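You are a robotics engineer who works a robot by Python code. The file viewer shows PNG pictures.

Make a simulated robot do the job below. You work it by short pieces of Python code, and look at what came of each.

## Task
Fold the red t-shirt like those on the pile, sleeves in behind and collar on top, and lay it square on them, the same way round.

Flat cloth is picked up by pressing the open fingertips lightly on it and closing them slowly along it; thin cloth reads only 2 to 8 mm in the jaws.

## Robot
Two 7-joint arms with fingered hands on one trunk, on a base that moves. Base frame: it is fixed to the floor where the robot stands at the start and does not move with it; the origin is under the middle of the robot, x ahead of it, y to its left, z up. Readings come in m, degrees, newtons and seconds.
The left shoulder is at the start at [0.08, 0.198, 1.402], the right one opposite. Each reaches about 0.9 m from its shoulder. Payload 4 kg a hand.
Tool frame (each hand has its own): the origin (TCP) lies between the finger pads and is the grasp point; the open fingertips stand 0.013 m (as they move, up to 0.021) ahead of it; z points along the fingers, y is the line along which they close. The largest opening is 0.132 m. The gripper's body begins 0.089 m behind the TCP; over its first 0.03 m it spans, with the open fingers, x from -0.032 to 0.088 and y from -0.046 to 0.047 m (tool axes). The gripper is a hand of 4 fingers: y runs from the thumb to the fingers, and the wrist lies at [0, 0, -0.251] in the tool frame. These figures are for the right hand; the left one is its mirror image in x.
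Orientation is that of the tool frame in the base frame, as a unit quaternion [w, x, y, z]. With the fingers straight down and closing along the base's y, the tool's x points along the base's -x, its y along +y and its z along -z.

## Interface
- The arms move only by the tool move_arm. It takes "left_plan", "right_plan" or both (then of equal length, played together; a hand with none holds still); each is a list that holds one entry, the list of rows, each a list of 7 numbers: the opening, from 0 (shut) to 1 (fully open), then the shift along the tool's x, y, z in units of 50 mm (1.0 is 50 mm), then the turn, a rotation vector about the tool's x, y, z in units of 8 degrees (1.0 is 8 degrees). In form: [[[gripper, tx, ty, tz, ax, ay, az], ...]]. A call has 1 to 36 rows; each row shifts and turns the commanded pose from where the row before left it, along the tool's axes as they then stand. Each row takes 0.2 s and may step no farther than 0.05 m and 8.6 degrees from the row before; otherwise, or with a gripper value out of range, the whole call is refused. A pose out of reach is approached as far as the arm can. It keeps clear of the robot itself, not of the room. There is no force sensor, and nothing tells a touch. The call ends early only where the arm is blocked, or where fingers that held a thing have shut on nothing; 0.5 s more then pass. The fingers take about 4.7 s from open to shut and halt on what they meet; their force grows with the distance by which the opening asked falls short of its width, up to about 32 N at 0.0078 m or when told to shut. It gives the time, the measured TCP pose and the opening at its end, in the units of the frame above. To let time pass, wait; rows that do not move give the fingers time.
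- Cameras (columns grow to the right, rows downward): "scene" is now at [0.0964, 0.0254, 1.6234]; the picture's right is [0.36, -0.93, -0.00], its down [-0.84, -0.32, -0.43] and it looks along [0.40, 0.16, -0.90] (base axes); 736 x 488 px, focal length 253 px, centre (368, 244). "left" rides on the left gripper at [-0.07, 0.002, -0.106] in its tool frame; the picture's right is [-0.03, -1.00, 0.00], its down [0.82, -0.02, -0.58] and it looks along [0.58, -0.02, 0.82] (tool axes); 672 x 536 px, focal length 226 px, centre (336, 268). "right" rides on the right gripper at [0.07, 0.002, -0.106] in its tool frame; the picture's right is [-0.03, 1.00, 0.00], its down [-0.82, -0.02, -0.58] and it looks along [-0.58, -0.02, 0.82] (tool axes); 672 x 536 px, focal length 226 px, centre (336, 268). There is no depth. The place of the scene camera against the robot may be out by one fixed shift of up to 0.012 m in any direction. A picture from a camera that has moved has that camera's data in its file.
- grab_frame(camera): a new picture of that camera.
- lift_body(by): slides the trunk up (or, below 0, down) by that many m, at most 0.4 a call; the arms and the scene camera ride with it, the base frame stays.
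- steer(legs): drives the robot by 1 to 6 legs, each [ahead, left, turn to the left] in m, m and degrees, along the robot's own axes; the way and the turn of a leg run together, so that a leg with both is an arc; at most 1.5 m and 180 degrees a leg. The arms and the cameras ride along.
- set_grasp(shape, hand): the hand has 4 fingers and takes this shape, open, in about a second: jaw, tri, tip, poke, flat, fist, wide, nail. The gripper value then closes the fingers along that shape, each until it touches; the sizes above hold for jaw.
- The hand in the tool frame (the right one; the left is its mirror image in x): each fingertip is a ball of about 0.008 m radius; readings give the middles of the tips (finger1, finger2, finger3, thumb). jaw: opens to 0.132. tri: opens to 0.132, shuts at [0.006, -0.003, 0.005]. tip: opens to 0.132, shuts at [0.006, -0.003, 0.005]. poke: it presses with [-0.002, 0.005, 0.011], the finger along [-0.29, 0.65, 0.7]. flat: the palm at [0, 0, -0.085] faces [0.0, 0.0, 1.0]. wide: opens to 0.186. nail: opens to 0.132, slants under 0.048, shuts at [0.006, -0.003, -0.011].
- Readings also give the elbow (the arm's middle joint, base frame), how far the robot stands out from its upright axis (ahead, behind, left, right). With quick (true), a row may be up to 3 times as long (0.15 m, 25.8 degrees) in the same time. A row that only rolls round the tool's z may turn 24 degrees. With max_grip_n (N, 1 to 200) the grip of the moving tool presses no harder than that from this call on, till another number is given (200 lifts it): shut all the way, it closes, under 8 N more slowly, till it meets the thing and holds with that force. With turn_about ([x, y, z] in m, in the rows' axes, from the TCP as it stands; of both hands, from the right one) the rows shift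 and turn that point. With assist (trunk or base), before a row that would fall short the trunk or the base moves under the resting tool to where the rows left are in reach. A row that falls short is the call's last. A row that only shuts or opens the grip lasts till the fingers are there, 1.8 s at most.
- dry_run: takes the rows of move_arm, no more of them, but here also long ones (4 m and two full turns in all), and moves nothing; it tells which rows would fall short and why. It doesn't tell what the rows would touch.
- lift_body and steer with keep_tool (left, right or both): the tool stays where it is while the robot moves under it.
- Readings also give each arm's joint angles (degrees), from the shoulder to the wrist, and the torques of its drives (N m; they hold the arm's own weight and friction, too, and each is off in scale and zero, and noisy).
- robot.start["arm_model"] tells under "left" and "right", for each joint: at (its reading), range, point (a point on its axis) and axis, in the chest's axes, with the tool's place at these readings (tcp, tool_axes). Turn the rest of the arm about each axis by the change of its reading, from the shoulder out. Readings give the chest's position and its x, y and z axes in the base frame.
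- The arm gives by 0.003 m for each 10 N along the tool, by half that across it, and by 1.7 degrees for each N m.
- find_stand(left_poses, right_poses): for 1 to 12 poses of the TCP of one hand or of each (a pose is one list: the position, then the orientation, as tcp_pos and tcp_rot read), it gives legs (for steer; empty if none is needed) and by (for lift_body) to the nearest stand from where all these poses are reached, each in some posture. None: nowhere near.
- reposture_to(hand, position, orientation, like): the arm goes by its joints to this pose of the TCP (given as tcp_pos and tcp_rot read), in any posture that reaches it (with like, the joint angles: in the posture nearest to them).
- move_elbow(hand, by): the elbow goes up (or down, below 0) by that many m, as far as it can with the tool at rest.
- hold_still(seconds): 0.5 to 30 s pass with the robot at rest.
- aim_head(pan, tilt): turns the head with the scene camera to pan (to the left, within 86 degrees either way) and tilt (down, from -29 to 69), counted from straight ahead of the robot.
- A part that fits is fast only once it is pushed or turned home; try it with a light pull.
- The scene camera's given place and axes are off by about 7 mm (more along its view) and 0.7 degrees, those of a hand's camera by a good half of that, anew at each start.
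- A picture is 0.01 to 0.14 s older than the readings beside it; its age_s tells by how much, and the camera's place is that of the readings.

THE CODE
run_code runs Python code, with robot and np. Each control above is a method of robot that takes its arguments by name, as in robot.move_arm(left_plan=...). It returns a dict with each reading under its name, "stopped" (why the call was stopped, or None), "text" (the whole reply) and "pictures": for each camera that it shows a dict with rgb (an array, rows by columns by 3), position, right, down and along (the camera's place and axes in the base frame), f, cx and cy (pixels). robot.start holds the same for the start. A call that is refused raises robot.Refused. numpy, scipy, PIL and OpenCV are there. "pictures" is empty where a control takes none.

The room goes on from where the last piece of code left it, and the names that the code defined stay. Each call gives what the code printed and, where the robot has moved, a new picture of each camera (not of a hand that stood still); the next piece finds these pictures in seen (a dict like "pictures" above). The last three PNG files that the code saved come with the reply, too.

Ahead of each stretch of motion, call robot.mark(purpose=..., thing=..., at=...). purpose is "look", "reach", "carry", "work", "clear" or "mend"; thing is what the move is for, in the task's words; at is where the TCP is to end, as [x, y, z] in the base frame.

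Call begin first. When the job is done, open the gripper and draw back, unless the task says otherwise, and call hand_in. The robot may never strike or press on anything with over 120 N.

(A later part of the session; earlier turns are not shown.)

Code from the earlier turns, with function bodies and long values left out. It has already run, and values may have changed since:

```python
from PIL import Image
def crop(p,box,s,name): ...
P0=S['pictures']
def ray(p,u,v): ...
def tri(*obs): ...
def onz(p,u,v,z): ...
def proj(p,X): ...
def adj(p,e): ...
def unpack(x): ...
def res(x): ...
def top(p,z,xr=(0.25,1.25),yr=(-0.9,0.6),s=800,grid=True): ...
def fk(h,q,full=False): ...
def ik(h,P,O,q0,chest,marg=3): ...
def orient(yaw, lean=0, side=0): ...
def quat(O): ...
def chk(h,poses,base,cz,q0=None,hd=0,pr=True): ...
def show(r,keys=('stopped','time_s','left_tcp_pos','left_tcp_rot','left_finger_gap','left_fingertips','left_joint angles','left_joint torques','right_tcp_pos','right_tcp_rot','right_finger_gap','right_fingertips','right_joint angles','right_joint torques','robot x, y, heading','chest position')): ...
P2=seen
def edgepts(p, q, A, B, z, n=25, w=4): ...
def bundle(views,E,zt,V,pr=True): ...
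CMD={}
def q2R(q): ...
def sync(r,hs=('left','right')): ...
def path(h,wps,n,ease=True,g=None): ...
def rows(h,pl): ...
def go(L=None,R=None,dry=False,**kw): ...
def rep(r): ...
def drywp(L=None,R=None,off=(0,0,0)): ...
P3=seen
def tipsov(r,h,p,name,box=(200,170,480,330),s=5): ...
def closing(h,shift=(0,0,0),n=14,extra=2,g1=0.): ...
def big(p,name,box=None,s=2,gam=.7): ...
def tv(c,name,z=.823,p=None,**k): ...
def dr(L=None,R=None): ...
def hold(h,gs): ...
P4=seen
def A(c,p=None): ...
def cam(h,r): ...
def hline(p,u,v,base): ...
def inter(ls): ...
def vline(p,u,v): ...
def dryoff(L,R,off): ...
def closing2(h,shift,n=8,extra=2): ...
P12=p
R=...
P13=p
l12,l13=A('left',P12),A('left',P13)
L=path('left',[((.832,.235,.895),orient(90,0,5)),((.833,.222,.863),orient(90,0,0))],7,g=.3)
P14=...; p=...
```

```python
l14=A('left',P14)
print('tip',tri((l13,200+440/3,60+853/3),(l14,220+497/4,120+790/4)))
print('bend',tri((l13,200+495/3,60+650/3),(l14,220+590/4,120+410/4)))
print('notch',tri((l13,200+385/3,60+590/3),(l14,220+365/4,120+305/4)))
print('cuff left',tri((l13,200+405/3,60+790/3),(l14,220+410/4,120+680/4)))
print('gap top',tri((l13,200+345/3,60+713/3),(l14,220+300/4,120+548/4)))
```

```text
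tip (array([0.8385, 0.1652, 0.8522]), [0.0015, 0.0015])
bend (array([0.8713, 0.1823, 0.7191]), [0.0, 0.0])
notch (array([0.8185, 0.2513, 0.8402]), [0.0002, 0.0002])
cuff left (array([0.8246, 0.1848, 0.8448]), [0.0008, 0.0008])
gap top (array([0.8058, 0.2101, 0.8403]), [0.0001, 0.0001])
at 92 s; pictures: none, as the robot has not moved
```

```python
p0,R0,_=CMD['left']
L=[(p0+[0,0,-.005],R0,.3),(p0+[.001,0,-.010],R0,.3)]+[(p0+[.001,0,-.011],R0,g) for g in list(np.linspace(.26,0,8))+[0,0]]
r=go(L)
p={c:robot.grab_frame(camera=c)['pictures'][c] for c in('left',)}
big(p['left'],'b.png',(220,120,460,400),4,.55)
```

```text
t 95.1 stopped None chest [0.3703, 0.0289, 1.3462]
left [0.8347 0.2224 0.8521] dev mm [0.7 0.4 0.1] deg [ 0.2 -0.   0. ] gap 0.0101 tip bottom z [0.8429 0.8425 0.8412 0.841 ]
   tips [[-0.0181, 0.0053, 0.0013], [0.0172, 0.0082, 0.0016], [0.0186, -0.0083, 0.0028], [-0.0182, -0.0093, 0.0032]]
   q [-0.7, -14.5, 47.9, 71.0, 131.8, 131.6, -47.4] tau [0.11, 11.18, 10.8, 6.74, -0.06, -0.03, 0.0]
right [ 0.7151 -0.2049  0.8851] dev mm [0.1 0.1 0.1] deg [-0.   0.1 -0.1] gap 0.0382 tip bottom z [0.8727 0.8741 0.8712 0.8701]
   tips [[0.0178, 0.0283, 0.0059], [-0.0183, 0.0282, 0.0045], [-0.0182, -0.0276, 0.0044], [0.0184, -0.0278, 0.0055]]
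   q [7.4, -46.2, 69.1, 82.8, 126.2, 139.2, -60.8] tau [-0.47, 2.2, 11.73, 6.94, -0.13, 0.21, 0.08]
at 95 s; pictures: scene, left, b.png
```

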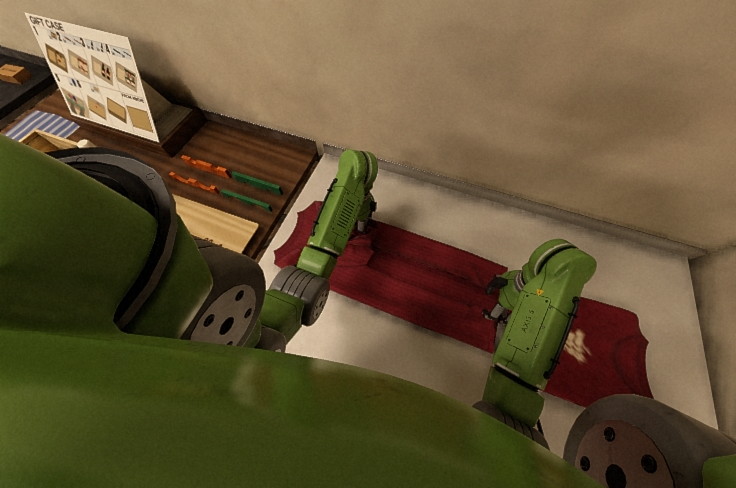

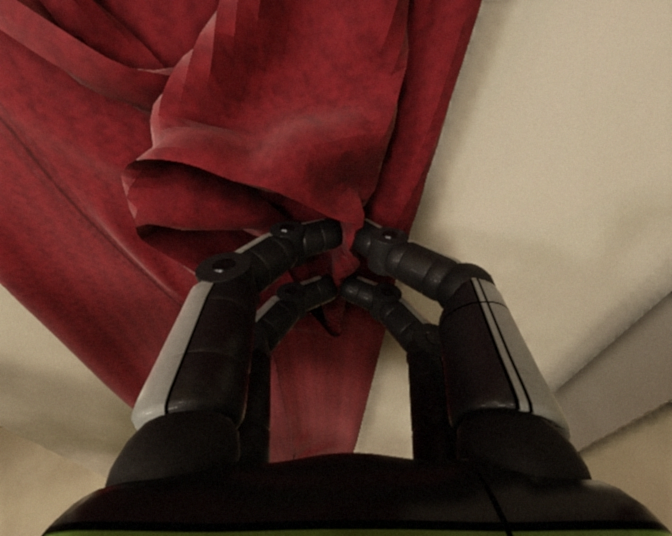

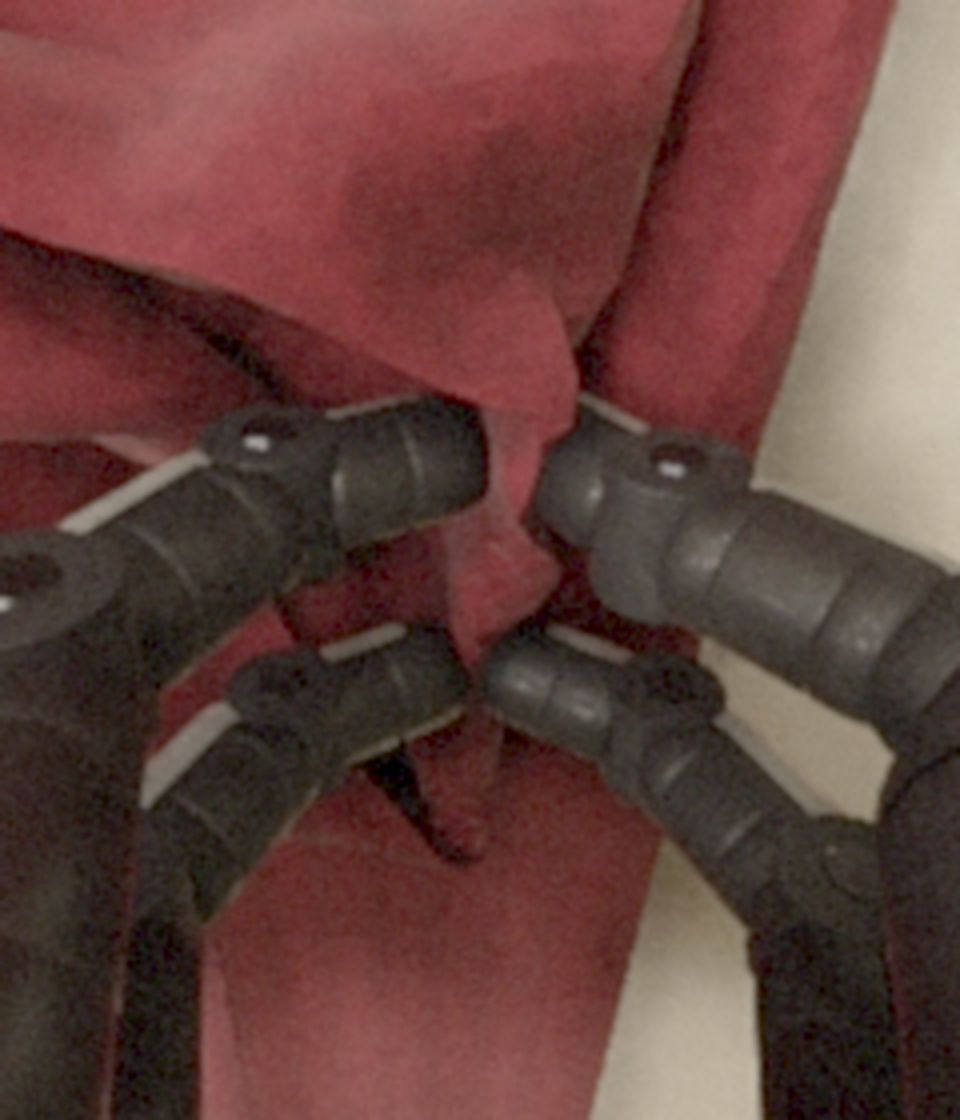

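```python
L=path('left',[((.818,.232,.890),orient(84)),((.775,.255,.912),orient(68)),((.728,.275,.893),orient(55,-4))],10)
if dr(L):
    r=go(L)
    p={c:robot.grab_frame(camera=c)['pictures'][c] for c in('left','scene')}
    tv('scene','a.png',p=p,xr=(.55,.95),yr=(0,.5),s=2200,z=.84);big(p['left'],'b.png',(100,0,600,420),2,.55)
```

```text
every row is in reach
t 97.7 stopped stopped in row 10 (left hand): the arm was blocked (arm near the robot's body); the commanded pose is now the measured one chest [0.3702, 0.0289, 1.3462]
left [0.7493 0.2671 0.9065] dev mm [21.3 -7.9 13.5] deg [-0.1 -2.   5.9] gap 0.0097 tip bottom z [0.8969 0.8975 0.8967 0.894 ]
   tips [[-0.0181, 0.0053, 0.0013], [0.0172, 0.0082, 0.0016], [0.0179, -0.0075, 0.002], [-0.0196, -0.0091, 0.0038]]
   q [7.8, -40.3, 72.1, 76.9, 123.4, 143.6, -93.6] tau [0.07, 6.73, 10.49, 6.39, -0.13, -0.02, 0.01]
right [ 0.7152 -0.2048  0.885 ] dev mm [0.2 0.2 0. ] deg [-0.1 -0.  -0.1] gap 0.0382 tip bottom z [0.8726 0.874  0.8711 0.8701]
   tips [[0.0178, 0.0283, 0.0059], [-0.0183, 0.0282, 0.0045], [-0.0182, -0.0276, 0.0044], [0.0184, -0.0278, 0.0055]]
   q [7.4, -46.2, 69.1, 82.7, 126.2, 139.2, -60.8] tau [-0.36, 2.44, 11.93, 7.51, -0.08, 0.26, 0.04]
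at 98 s; pictures: scene, left, a.png, b.png
```

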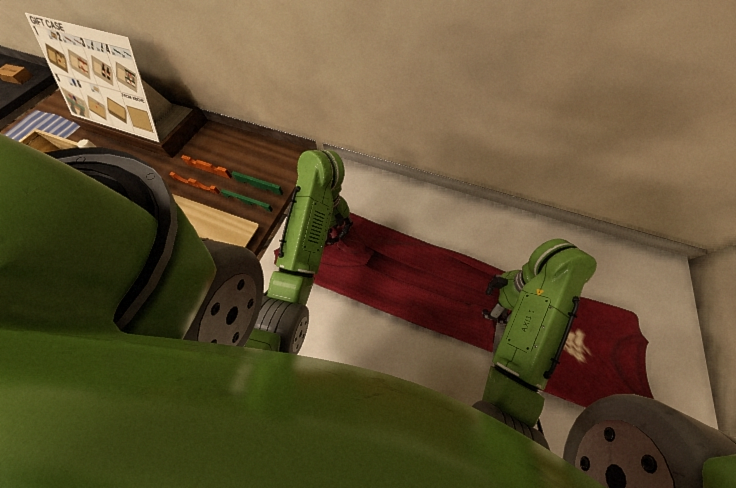

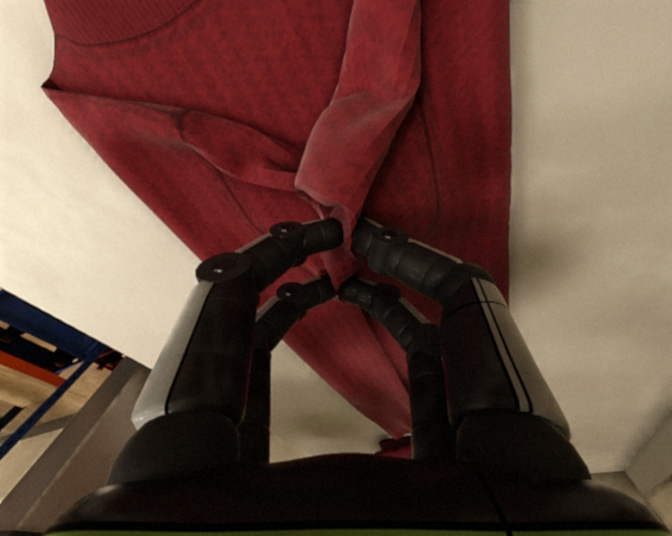

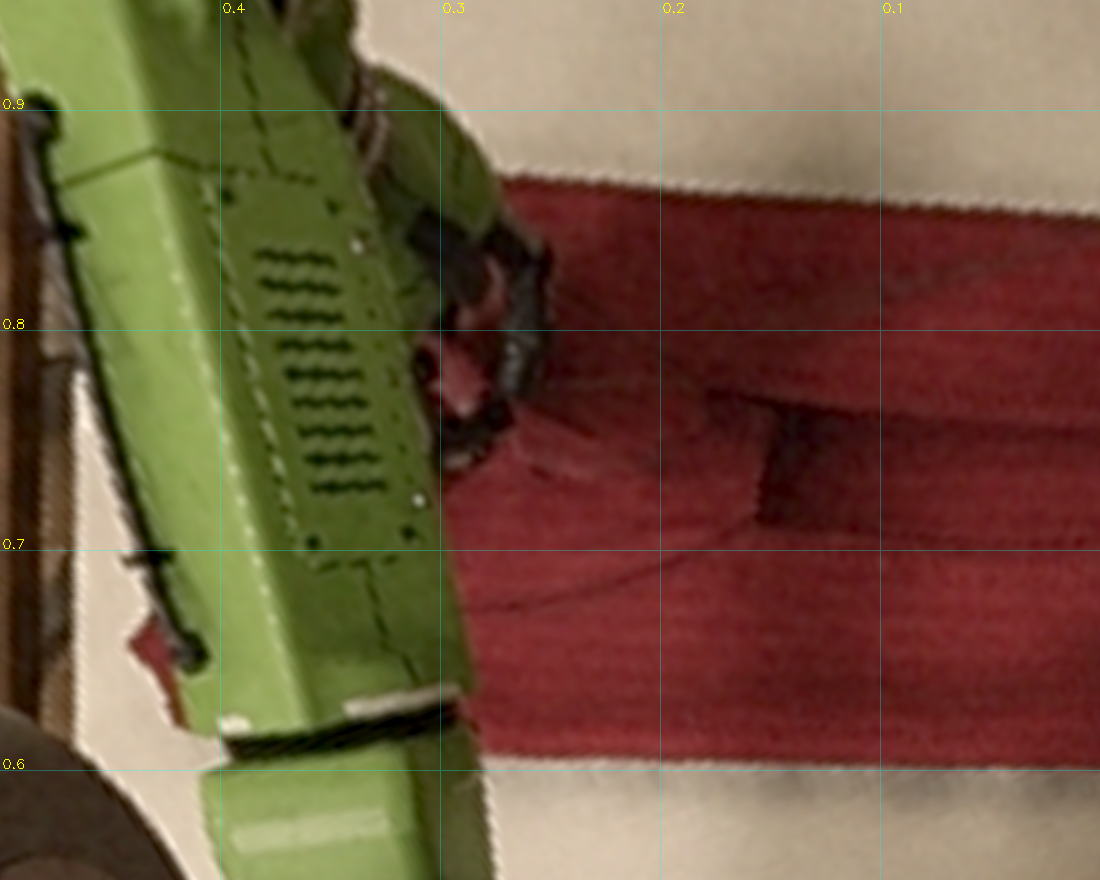

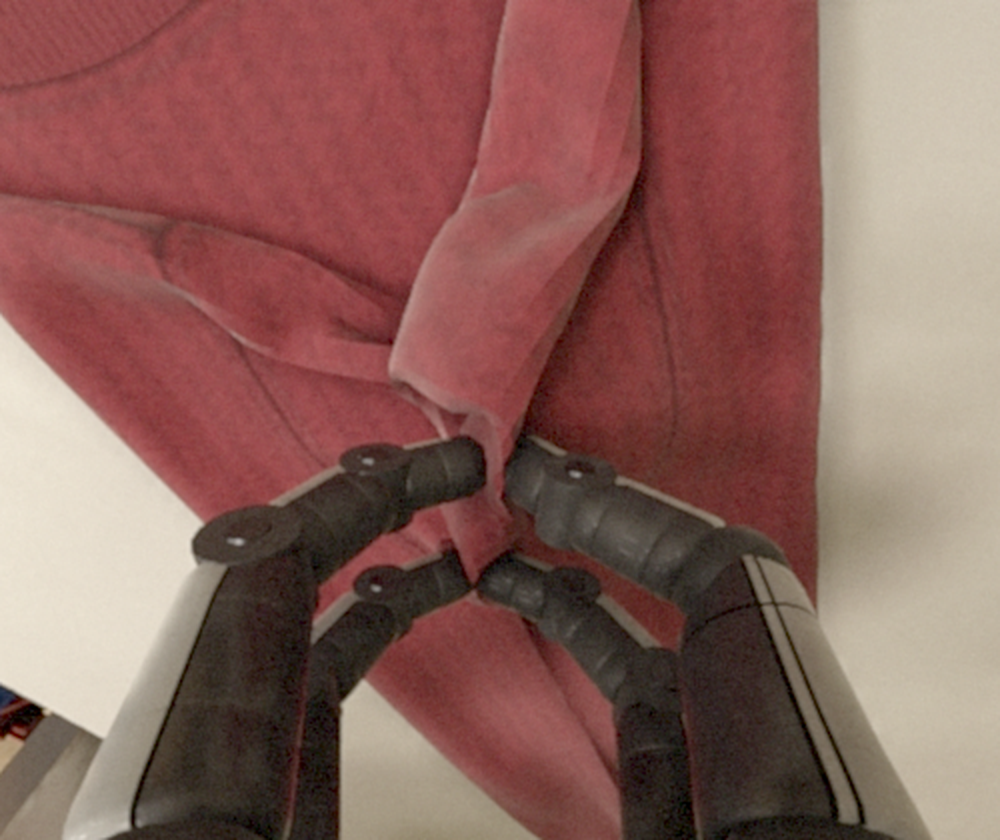

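```python
sync(r,('left',))
tv('scene','c.png',xr=(.55,.95),yr=(-.3,.5),s=1600,z=.84)
L=path('left',[((.756,.235,.893),orient(66,0)),((.745,.212,.866),orient(66,-6))],7)
if dr(L):
    r=go(L)
    p={c:robot.grab_frame(camera=c)['pictures'][c] for c in('left','scene')}
    tv('scene','a.png',p=p,xr=(.55,.95),yr=(-.3,.5),s=1600,z=.84);big(p['left'],'b.png',(100,0,600,420),2,.55)
```

```text
every row is in reach
t 100.0 stopped None chest [0.3698, 0.0288, 1.3462]
left [0.7447 0.2121 0.8659] dev mm [-0.3  0.1 -0.1] deg [ 0.1 -0.2 -0. ] gap 0.0097 tip bottom z [0.8564 0.8578 0.8559 0.8525]
   tips [[-0.0181, 0.0053, 0.0013], [0.0172, 0.0082, 0.0016], [0.0179, -0.0075, 0.002], [-0.0196, -0.0091, 0.0038]]
   q [-2.6, -34.5, 62.6, 76.0, 124.9, 141.8, -76.7] tau [0.72, 6.05, 10.41, 6.33, -0.06, 0.16, -0.04]
right [ 0.715  -0.2049  0.8851] dev mm [0.  0.1 0.1] deg [-0.1 -0.  -0.1] gap 0.0382 tip bottom z [0.8727 0.8741 0.8712 0.8702]
   tips [[0.0178, 0.0283, 0.0059], [-0.0183, 0.0282, 0.0045], [-0.0182, -0.0276, 0.0044], [0.0184, -0.0278, 0.0055]]
   q [7.4, -46.2, 69.1, 82.7, 126.2, 139.2, -60.8] tau [-0.19, 2.56, 12.1, 7.3, -0.06, 0.22, 0.11]
at 100 s; pictures: scene, left, c.png, a.png, b.png
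```

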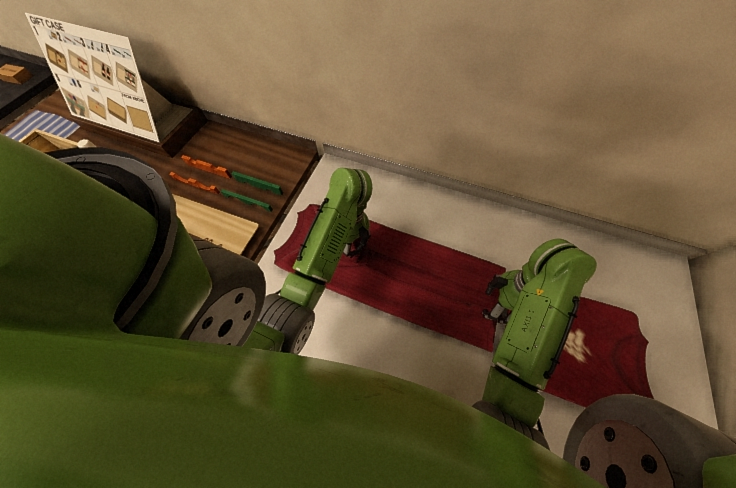

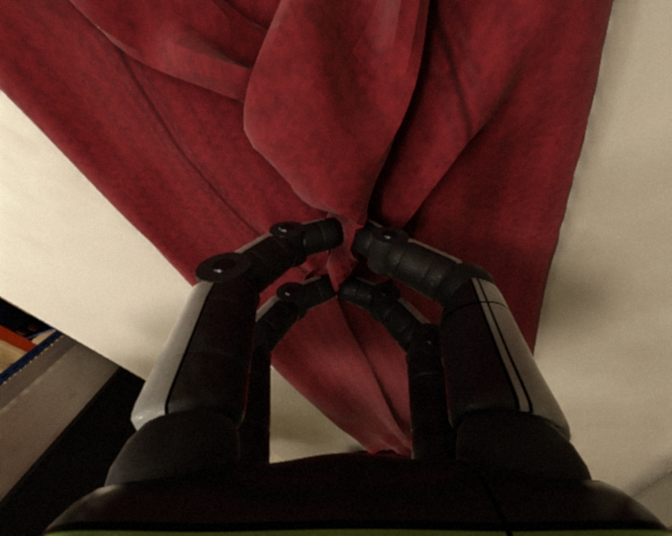

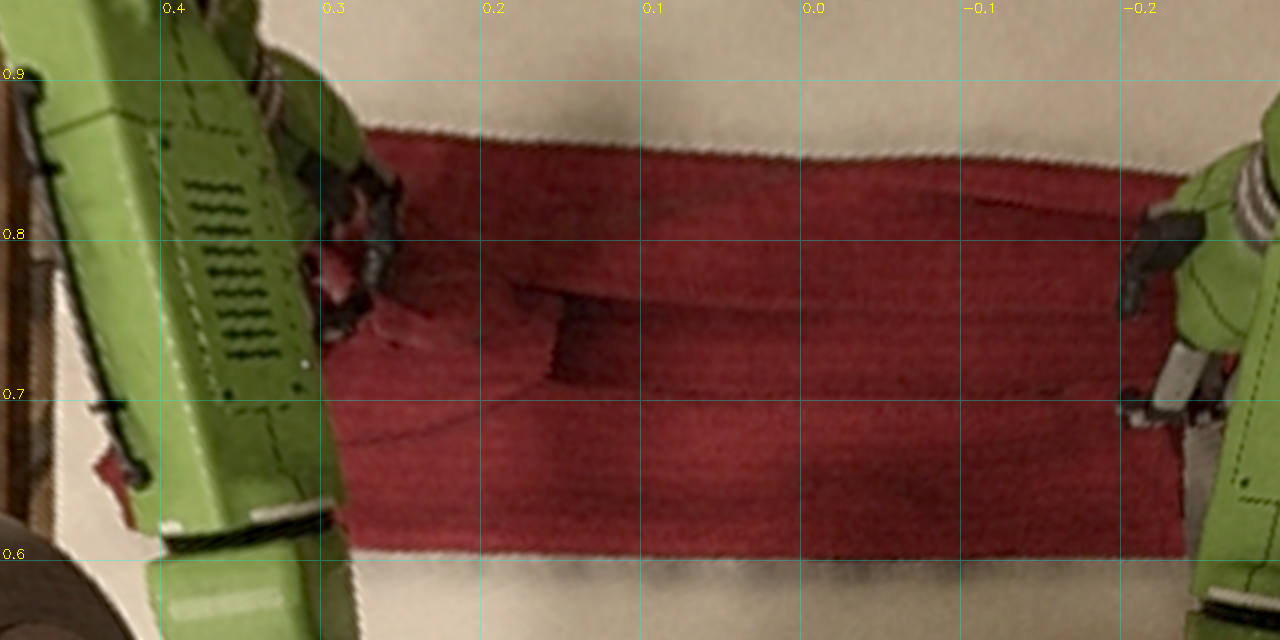

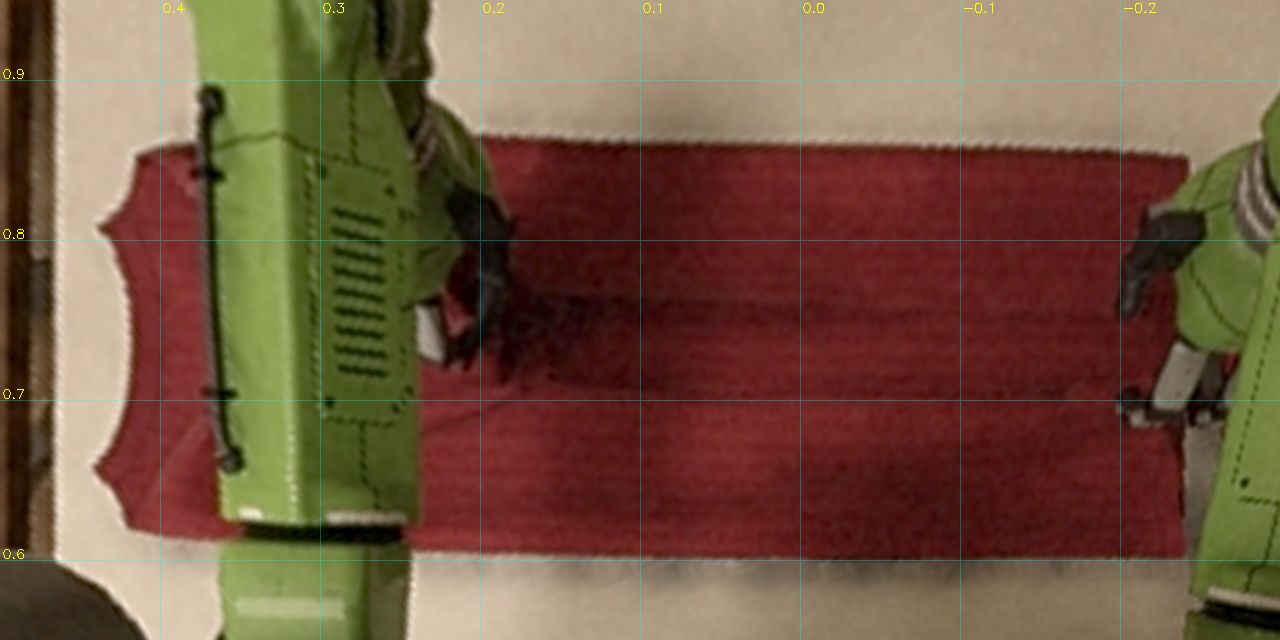

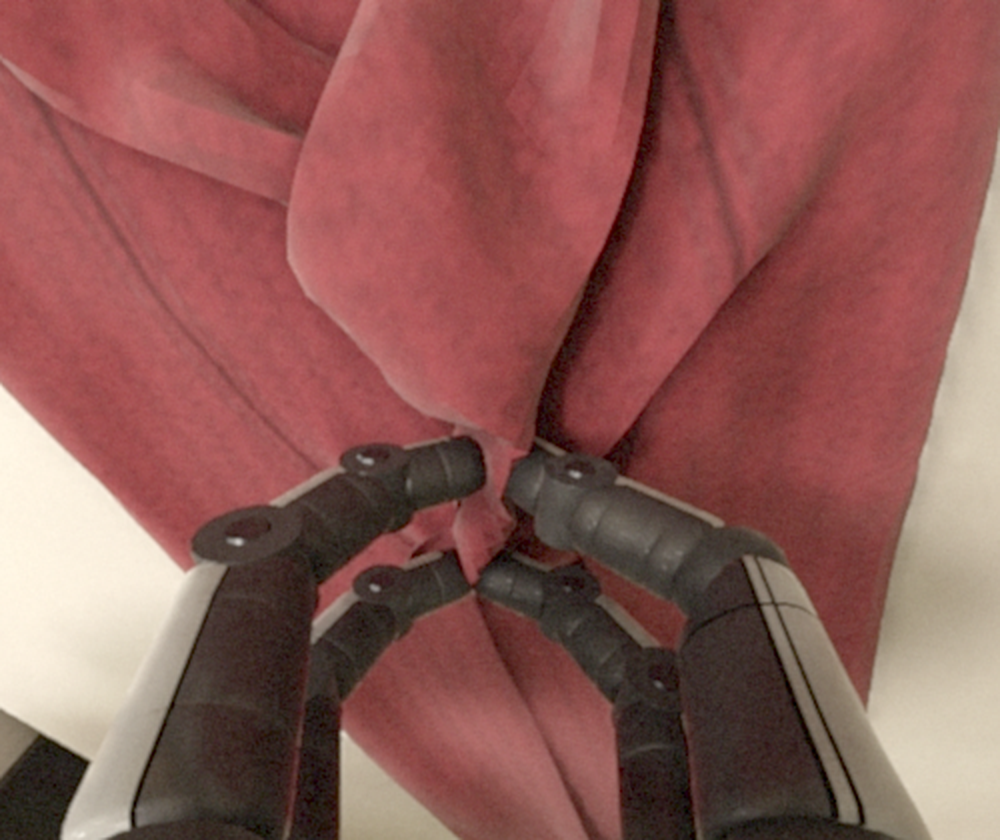

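```python
L=hold('left',[.04,.08,.12,.16])+path('left',[((.745,.215,.885),orient(72,-4)),((.750,.225,.925),orient(85,0,10))],6,g=.3)
if dr(L):
    robot.mark(purpose='clear',thing='far sleeve of the red t-shirt',at=[.75,.225,.925])
    r=go(L)
    p={c:robot.grab_frame(camera=c)['pictures'][c] for c in('left','scene')};P15=p
    tv('scene','a.png',p=p,xr=(.55,.95),yr=(-.3,.5),s=1600,z=.835);big(p['left'],'b.png',(130,0,560,420),3,.55)
```

```text
every row is in reach
t 103.0 stopped None chest [0.3698, 0.0288, 1.3462]
left [0.7497 0.2251 0.9247] dev mm [-0.3  0.1 -0.3] deg [0.2 0.  0. ] gap 0.0389 tip bottom z [0.9153 0.9094 0.9078 0.9147]
   tips [[-0.019, 0.0262, 0.0053], [0.0179, 0.0264, 0.0046], [0.018, -0.0284, 0.0053], [-0.0194, -0.027, 0.0051]]
   q [-8.7, -40.3, 70.5, 81.8, 107.9, 149.1, -61.6] tau [-0.03, 6.61, 10.49, 6.27, -0.34, -0.15, -0.05]
right [ 0.715  -0.2049  0.8851] dev mm [0.  0.1 0.1] deg [-0.   0.1 -0.1] gap 0.0382 tip bottom z [0.8727 0.8741 0.8712 0.8701]
   tips [[0.0178, 0.0283, 0.0059], [-0.0183, 0.0282, 0.0045], [-0.0182, -0.0276, 0.0044], [0.0184, -0.0278, 0.0055]]
   q [7.4, -46.2, 69.1, 82.7, 126.2, 139.2, -60.8] tau [-0.19, 2.16, 12.06, 7.66, -0.14, 0.19, 0.1]
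at 103 s; pictures: scene, left, a.png, b.png
```

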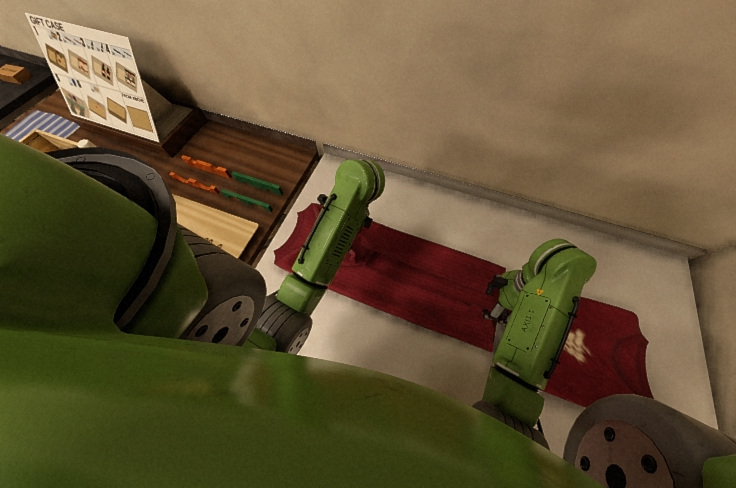

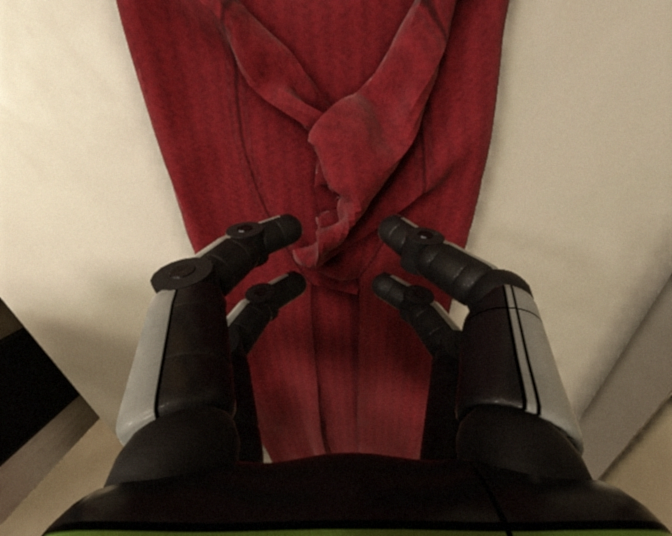

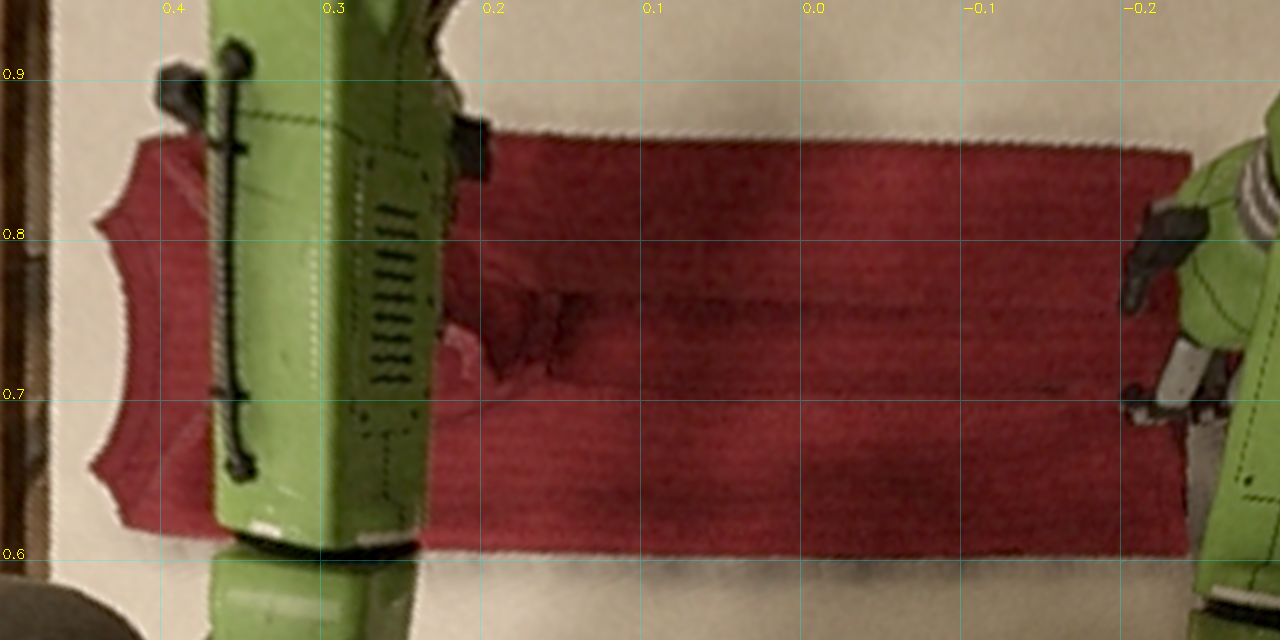

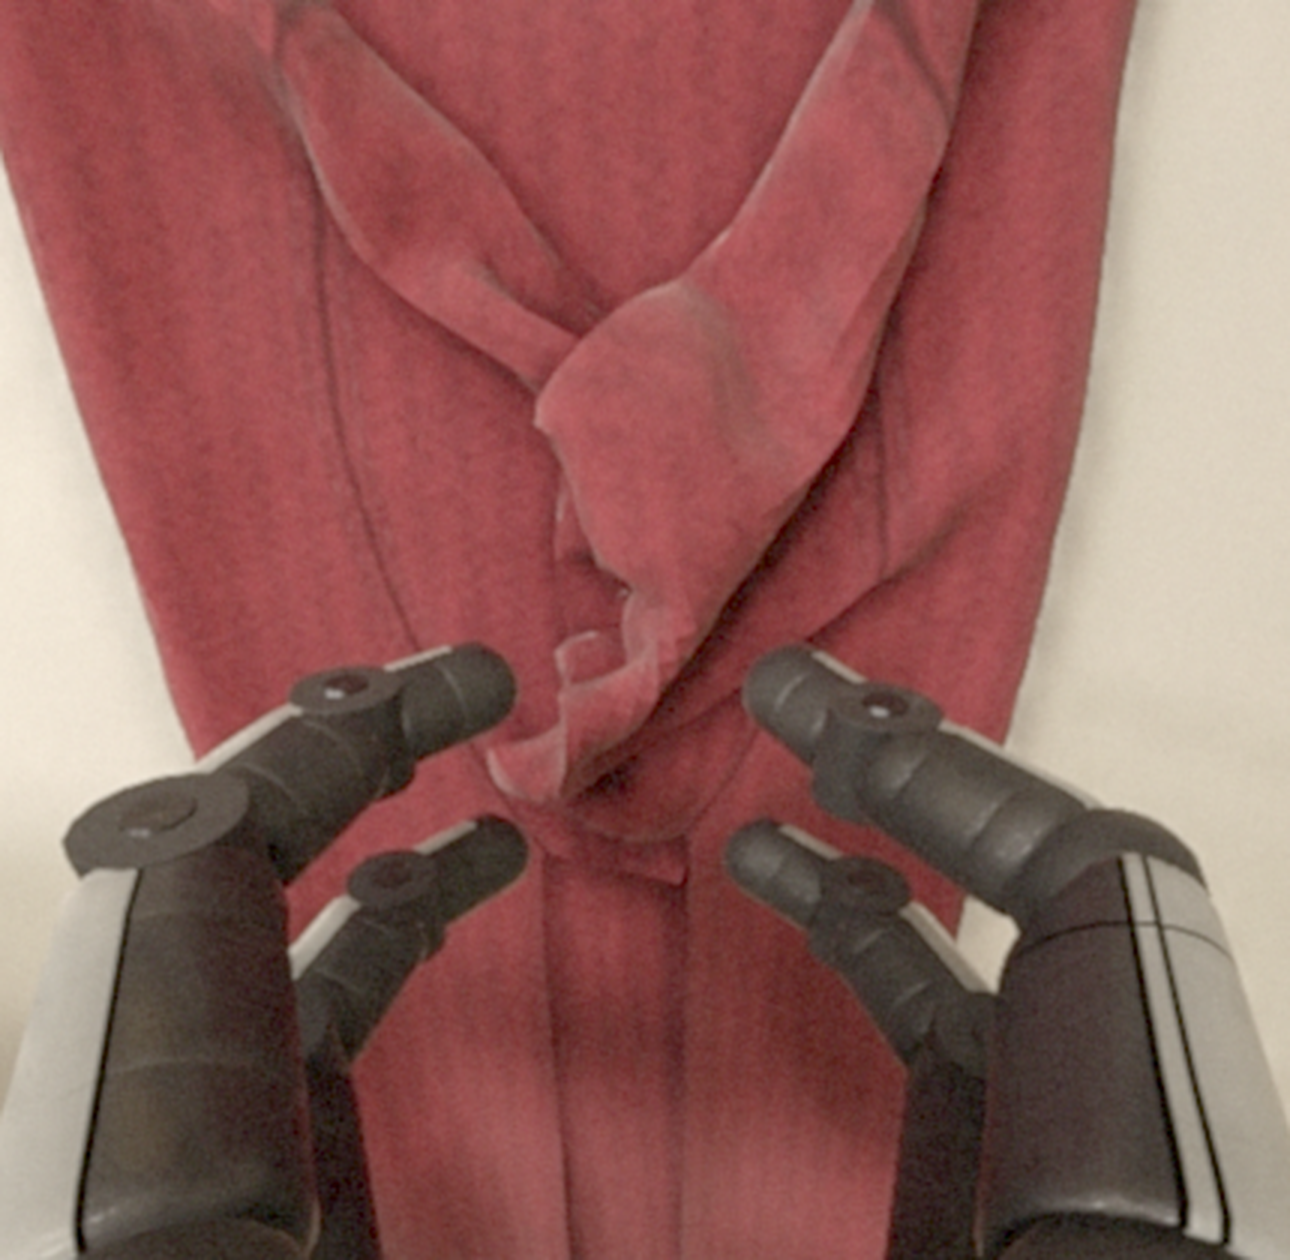

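```python
pr=robot.grab_frame(camera='right')['pictures']['right'];big(pr,'a.png',(250,330,450,440),6,.45)
# pile outline from earlier pictures
big(P3['scene'],'b.png',(495,215,665,375),7,.6)
big(P13['right'],'c.png',(0,0,672,200),2,.5)
```

```text
at 103 s; pictures: a.png, b.png, c.png
```

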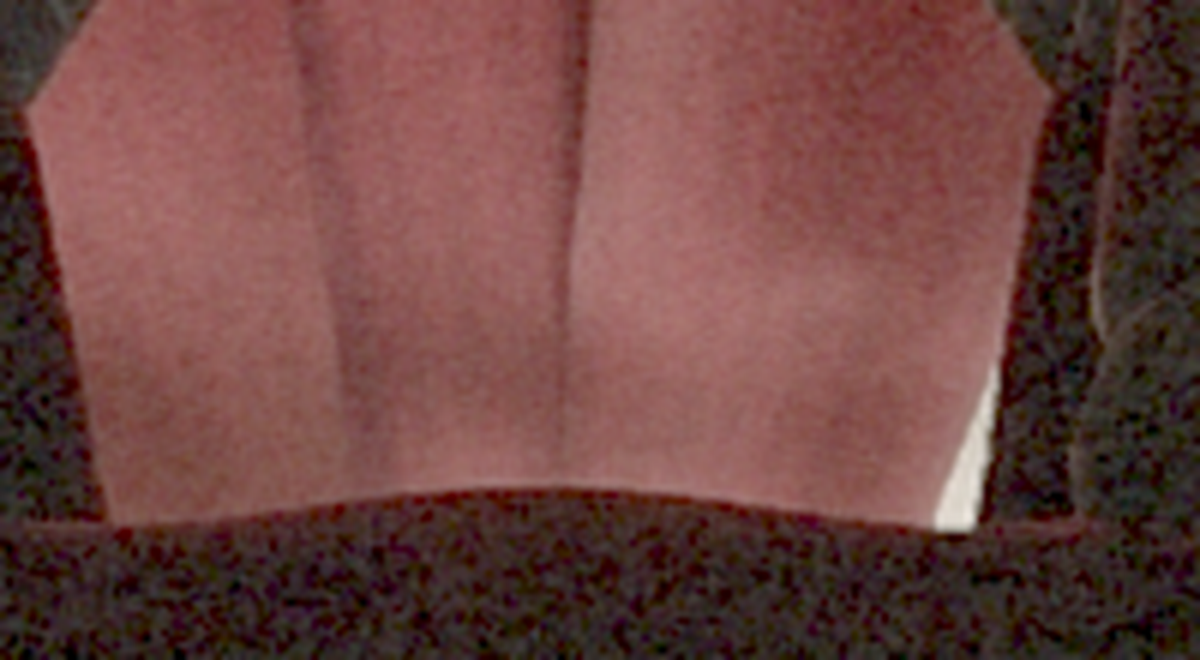

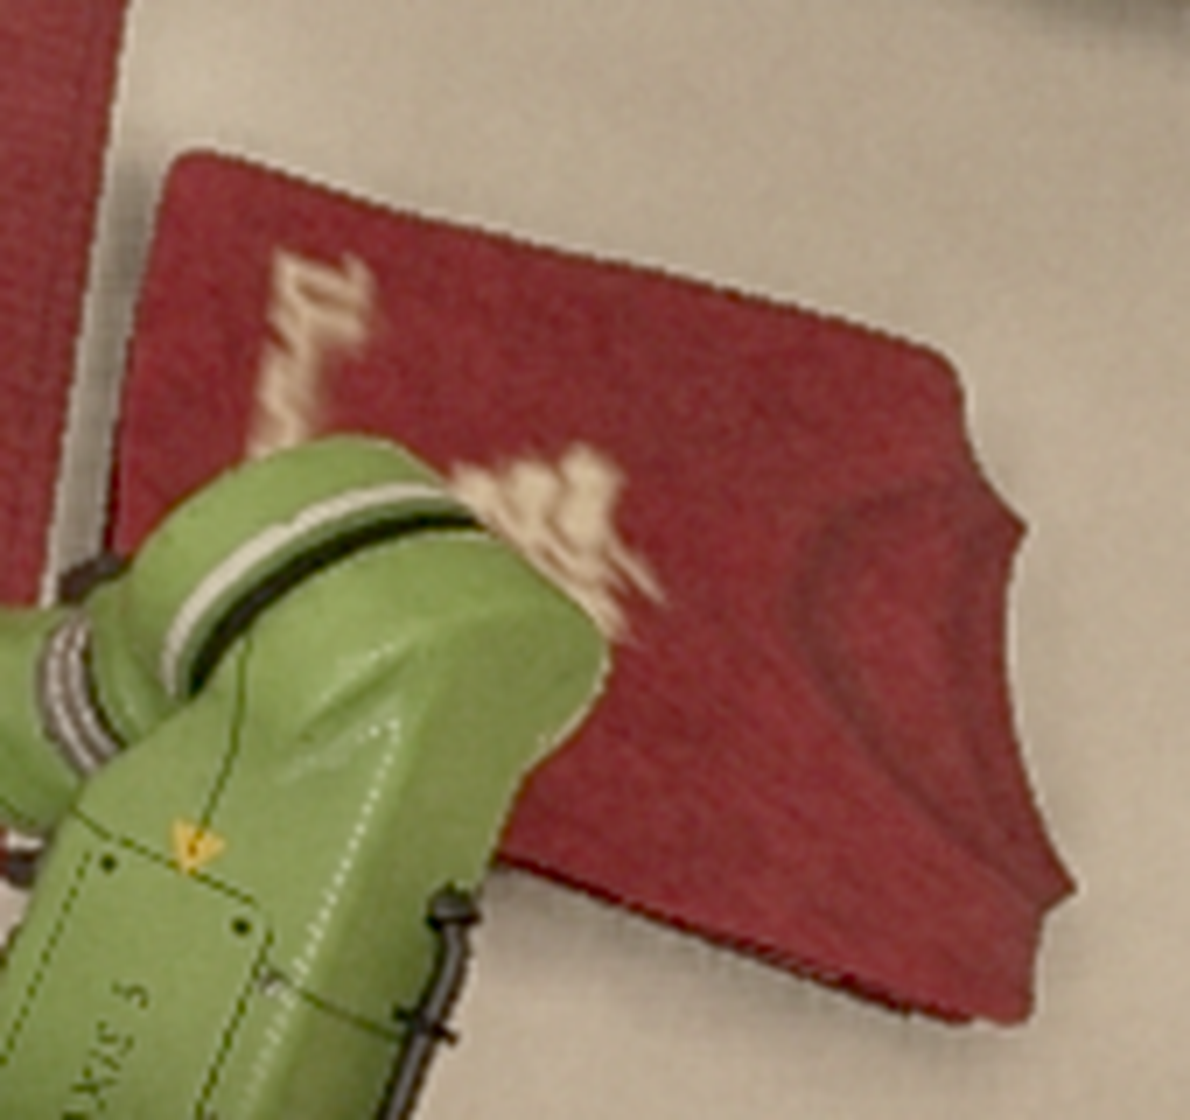

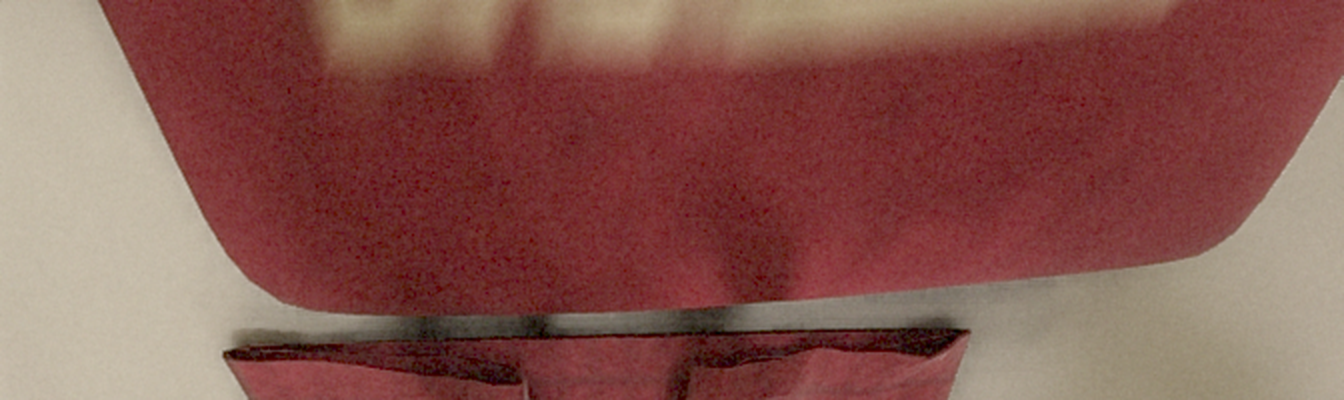

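```python
sA=A('scene',P0);sB=A('scene',P3);sC=A('scene',P15);r0=A('right',P0);r2=A('right',P2)
print('neck near',tri((sA,480+953/7-.5,160+778/7-.5),(sB,495+1076/7-.5,215+888/7-.5),(r0,60+118/4-.5,160+692/4-.5)))
print('neck far',tri((sA,480+929/7-.5,160+512/7-.5),(sB,495+1028/7-.5,215+526/7-.5),(r0,60+275/4-.5,160+840/4-.5),(sC,648,342)))
print('print tip',tri((sA,480+398/7-.5,160+478/7-.5),(A('right',P4),149,200),(r2,134,298)))
print('print corner',tri((sB,495+278/7-.5,215+252/7-.5),(A('right',P13),163,35)))
for z in (.85,):
    Image.fromarray(np.vstack([top(sB,z,xr=(.5,.92),yr=(-.7,-.2),s=1400),top(A('right',P4),z,xr=(.5,.92),yr=(-.7,-.2),s=1400)])).save('a.png')
    Image.fromarray(np.vstack([top(A('right',P13),z,xr=(.5,.92),yr=(-.7,-.2),s=1400),top(A('right',P2),z,xr=(.5,.92),yr=(-.7,-.2),s=1400)])).save('b.png')
```

```text
neck near (array([ 0.6269, -0.6283,  0.8419]), [0.0005, 0.0011, 0.0006])
neck far (array([ 0.7716, -0.6207,  0.8445]), [0.0005, 0.0015, 0.0011, 0.0016])
print tip (array([ 0.6989, -0.373 ,  0.8466]), [0.0013, 0.0008, 0.0013])
print corner (array([ 0.7822, -0.3081,  0.8648]), [0.0024, 0.0024])
at 103 s; pictures: a.png, b.png
```

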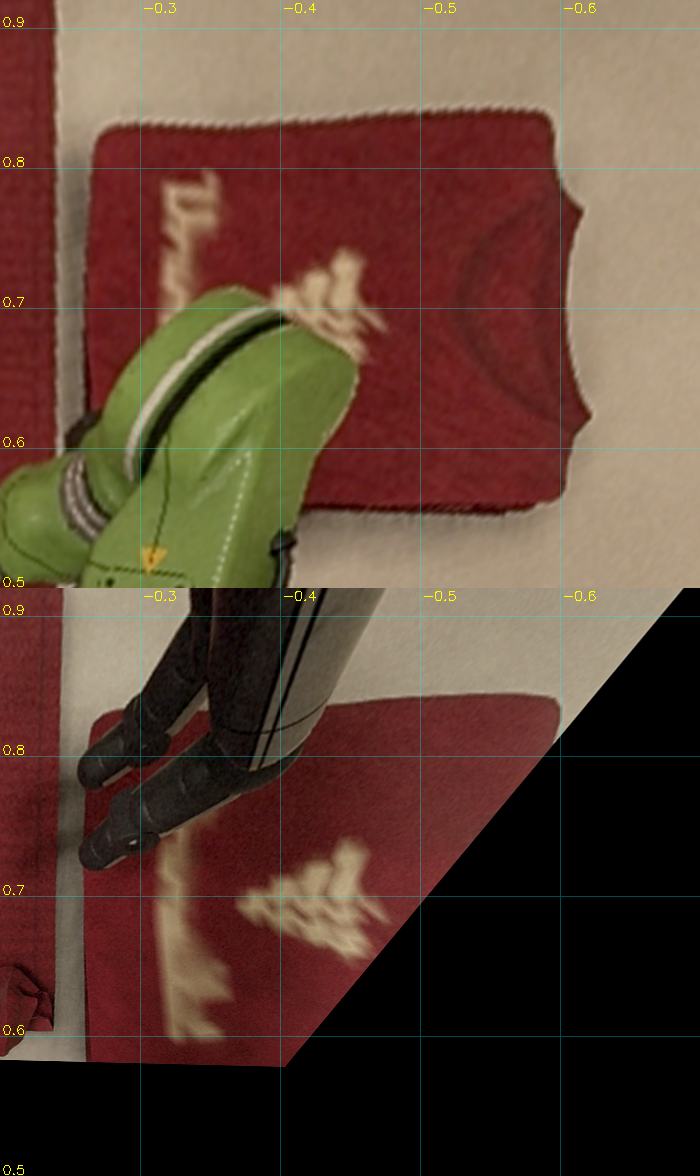

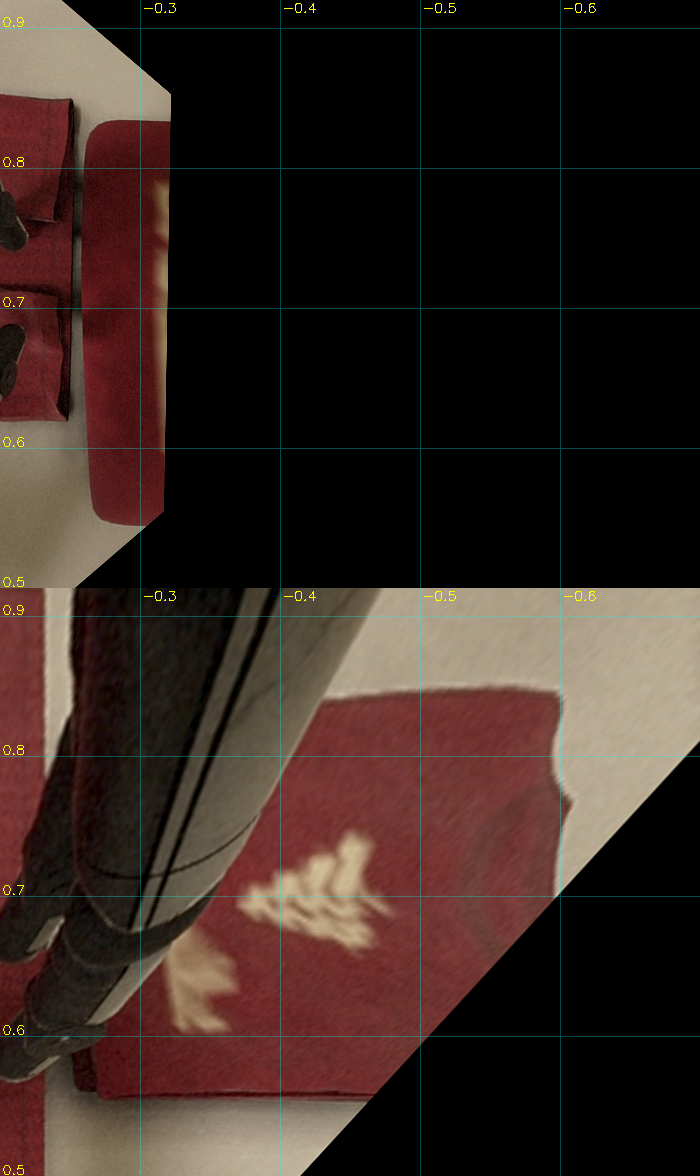

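```python
for off in((0,-.065,0),(0,-.09,0)):
    dryoff([((.83,.05,.92),orient(90)),((.845,-.207,.89),orient(90)),((.845,-.207,.836),orient(90)),((.84,-.23,.93),orient(90)),((.84,-.24,.88),orient(90))],
           [((.66,-.205,.89),orient(90)),((.615,-.207,.88),orient(90)),((.615,-.207,.836),orient(90)),((.61,-.23,.93),orient(90)),((.61,-.24,.88),orient(90))],off)
    o=chk('left',[((.845,-.207,.836),orient(90)),((.84,-.23,.93),orient(90))],(.369,.029+off[1]),1.346,r['left_joint angles'])
    o=chk('right',[((.615,-.207,.836),orient(90)),((.61,-.23,.93),orient(90))],(.369,.029+off[1]),1.346,r['right_joint angles'])
print('right wall skirting',onz(A('left',P0),560,200,0.),onz(A('left',P0),540,200,0.),onz(A('right',P0),190,170,0.))
```

```text
(0, -0.065, 0)
every row is in reach
left [ 0.84 -0.21  0.84] err 0.0 [-43  30  20  40 144 110   7] elbow [0.62 0.   1.12]
left [ 0.84 -0.23  0.93] err 0.0 [-45  29  33  39 135 127   0] elbow [ 0.62 -0.01  1.15]
right [ 0.62 -0.21  0.84] err 0.0 [ -9 -61  51 105 140 118 -31] elbow [ 0.31 -0.26  1.09]
right [ 0.61 -0.23  0.93] err 0.0 [ -1 -63  56 119 121 147 -58] elbow [ 0.31 -0.24  1.1 ]
(0, -0.09, 0)
every row is in reach
left [ 0.84 -0.21  0.84] err 0.0 [-41  24  25  44 143 113   4] elbow [ 0.61 -0.01  1.11]
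left [ 0.84 -0.23  0.93] err 0.0 [-43  23  38  42 133 131  -4] elbow [ 0.62 -0.02  1.14]
right [ 0.62 -0.21  0.84] err 0.0 [-17 -59  51 105 140 119 -23] elbow [ 0.32 -0.3   1.09]
right [ 0.61 -0.23  0.93] err 0.0 [-10 -63  57 118 121 147 -49] elbow [ 0.32 -0.28  1.1 ]
right wall skirting [ 0.0453 -0.9539  0.    ] [ 0.0439 -0.8522  0.    ] [ 0.4574 -0.7801  0.    ]
at 103 s; pictures: scene
```

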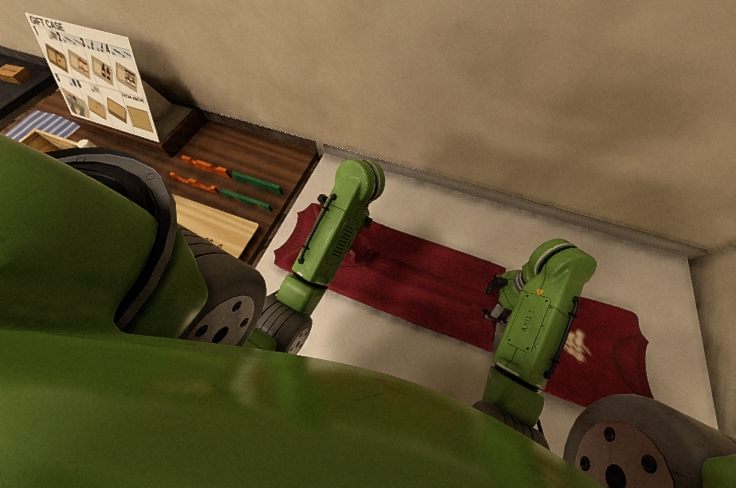

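```python
robot.mark(purpose='reach',thing='hem corners of the red t-shirt',at=[.845,-.207,.836])
r=robot.steer(legs=[[0,-.075,0]],keep_tool='right');sync(r);rep(r);print(r['robot x, y, heading'])
L=path('left',[((.815,.0,.925),orient(88,0,0)),((.842,-.205,.885),orient(90))],13,g=.42)
R=path('right',[((.618,-.205,.885),orient(90))],13,g=.42)
if dr(L,R):
    r=go(L,R)
p={c:robot.grab_frame(camera=c)['pictures'][c] for c in('left','right','scene')};P16=p
tv('scene','a.png',p=p,xr=(.5,.95),yr=(-.3,.5),s=1600,z=.83);tv('left','b.png',p=p,xr=(.7,.95),yr=(-.35,-.1),s=3000,z=.83);tv('right','c.png',p=p,xr=(.5,.75),yr=(-.3,-.05),s=3000,z=.83)
```

```text
t 105.1 stopped None chest [0.3696, -0.0465, 1.3462]
left [0.7497 0.1501 0.9249] dev mm [0. 0. 0.] deg [0. 0. 0.] gap 0.0392 tip bottom z [0.9158 0.9096 0.908  0.9149]
   tips [[-0.0179, 0.0282, 0.0048], [0.0179, 0.0264, 0.0046], [0.018, -0.0284, 0.0053], [-0.0194, -0.027, 0.0051]]
   q [-8.7, -40.2, 70.6, 81.7, 108.0, 149.1, -61.7] tau [0.28, 5.87, 10.37, 6.53, -0.29, -0.21, 0.0]
right [ 0.7151 -0.2047  0.8847] dev mm [0. 0. 0.] deg [0. 0. 0.] gap 0.0382 tip bottom z [0.8723 0.8737 0.8708 0.8697]
   tips [[0.0178, 0.0283, 0.0059], [-0.0183, 0.0282, 0.0045], [-0.0182, -0.0276, 0.0044], [0.0184, -0.0278, 0.0055]]
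   q [-8.0, -44.1, 65.9, 84.9, 125.3, 141.5, -46.9] tau [0.26, 3.11, 11.8, 7.42, -0.05, 0.36, 0.06]
[0.3683, -0.0478, 0.0]
every row is in reach
t 108.4 stopped None chest [0.3699, -0.0456, 1.3435]
left [ 0.841  -0.2048  0.8851] dev mm [-1.   0.2  0.1] deg [ 0.1  0.2 -0.4] gap 0.0547 tip bottom z [0.8732 0.8723 0.8715 0.8712]
   tips [[-0.0173, 0.0358, 0.0041], [0.0185, 0.0364, 0.0049], [0.0178, -0.036, 0.0054], [-0.0197, -0.036, 0.0058]]
   q [-42.4, 24.8, 26.6, 49.5, 135.4, 126.2, -2.6] tau [0.18, 21.1, 11.73, 6.74, 0.04, -0.05, 0.02]
right [ 0.618  -0.2038  0.8852] dev mm [0.  1.2 0.2] deg [-0.3  0.2 -0.2] gap 0.054 tip bottom z [0.8729 0.8717 0.8715 0.871 ]
   tips [[0.0183, 0.0351, 0.0045], [-0.0185, 0.0361, 0.0055], [-0.0181, -0.0339, 0.0055], [0.0189, -0.0344, 0.0062]]
   q [-13.4, -60.7, 54.1, 112.1, 130.2, 133.8, -36.1] tau [0.22, -2.03, 9.05, 7.55, -0.11, 0.0, 0.07]
at 108 s; pictures: scene, right, left, a.png, b.png, c.png
```

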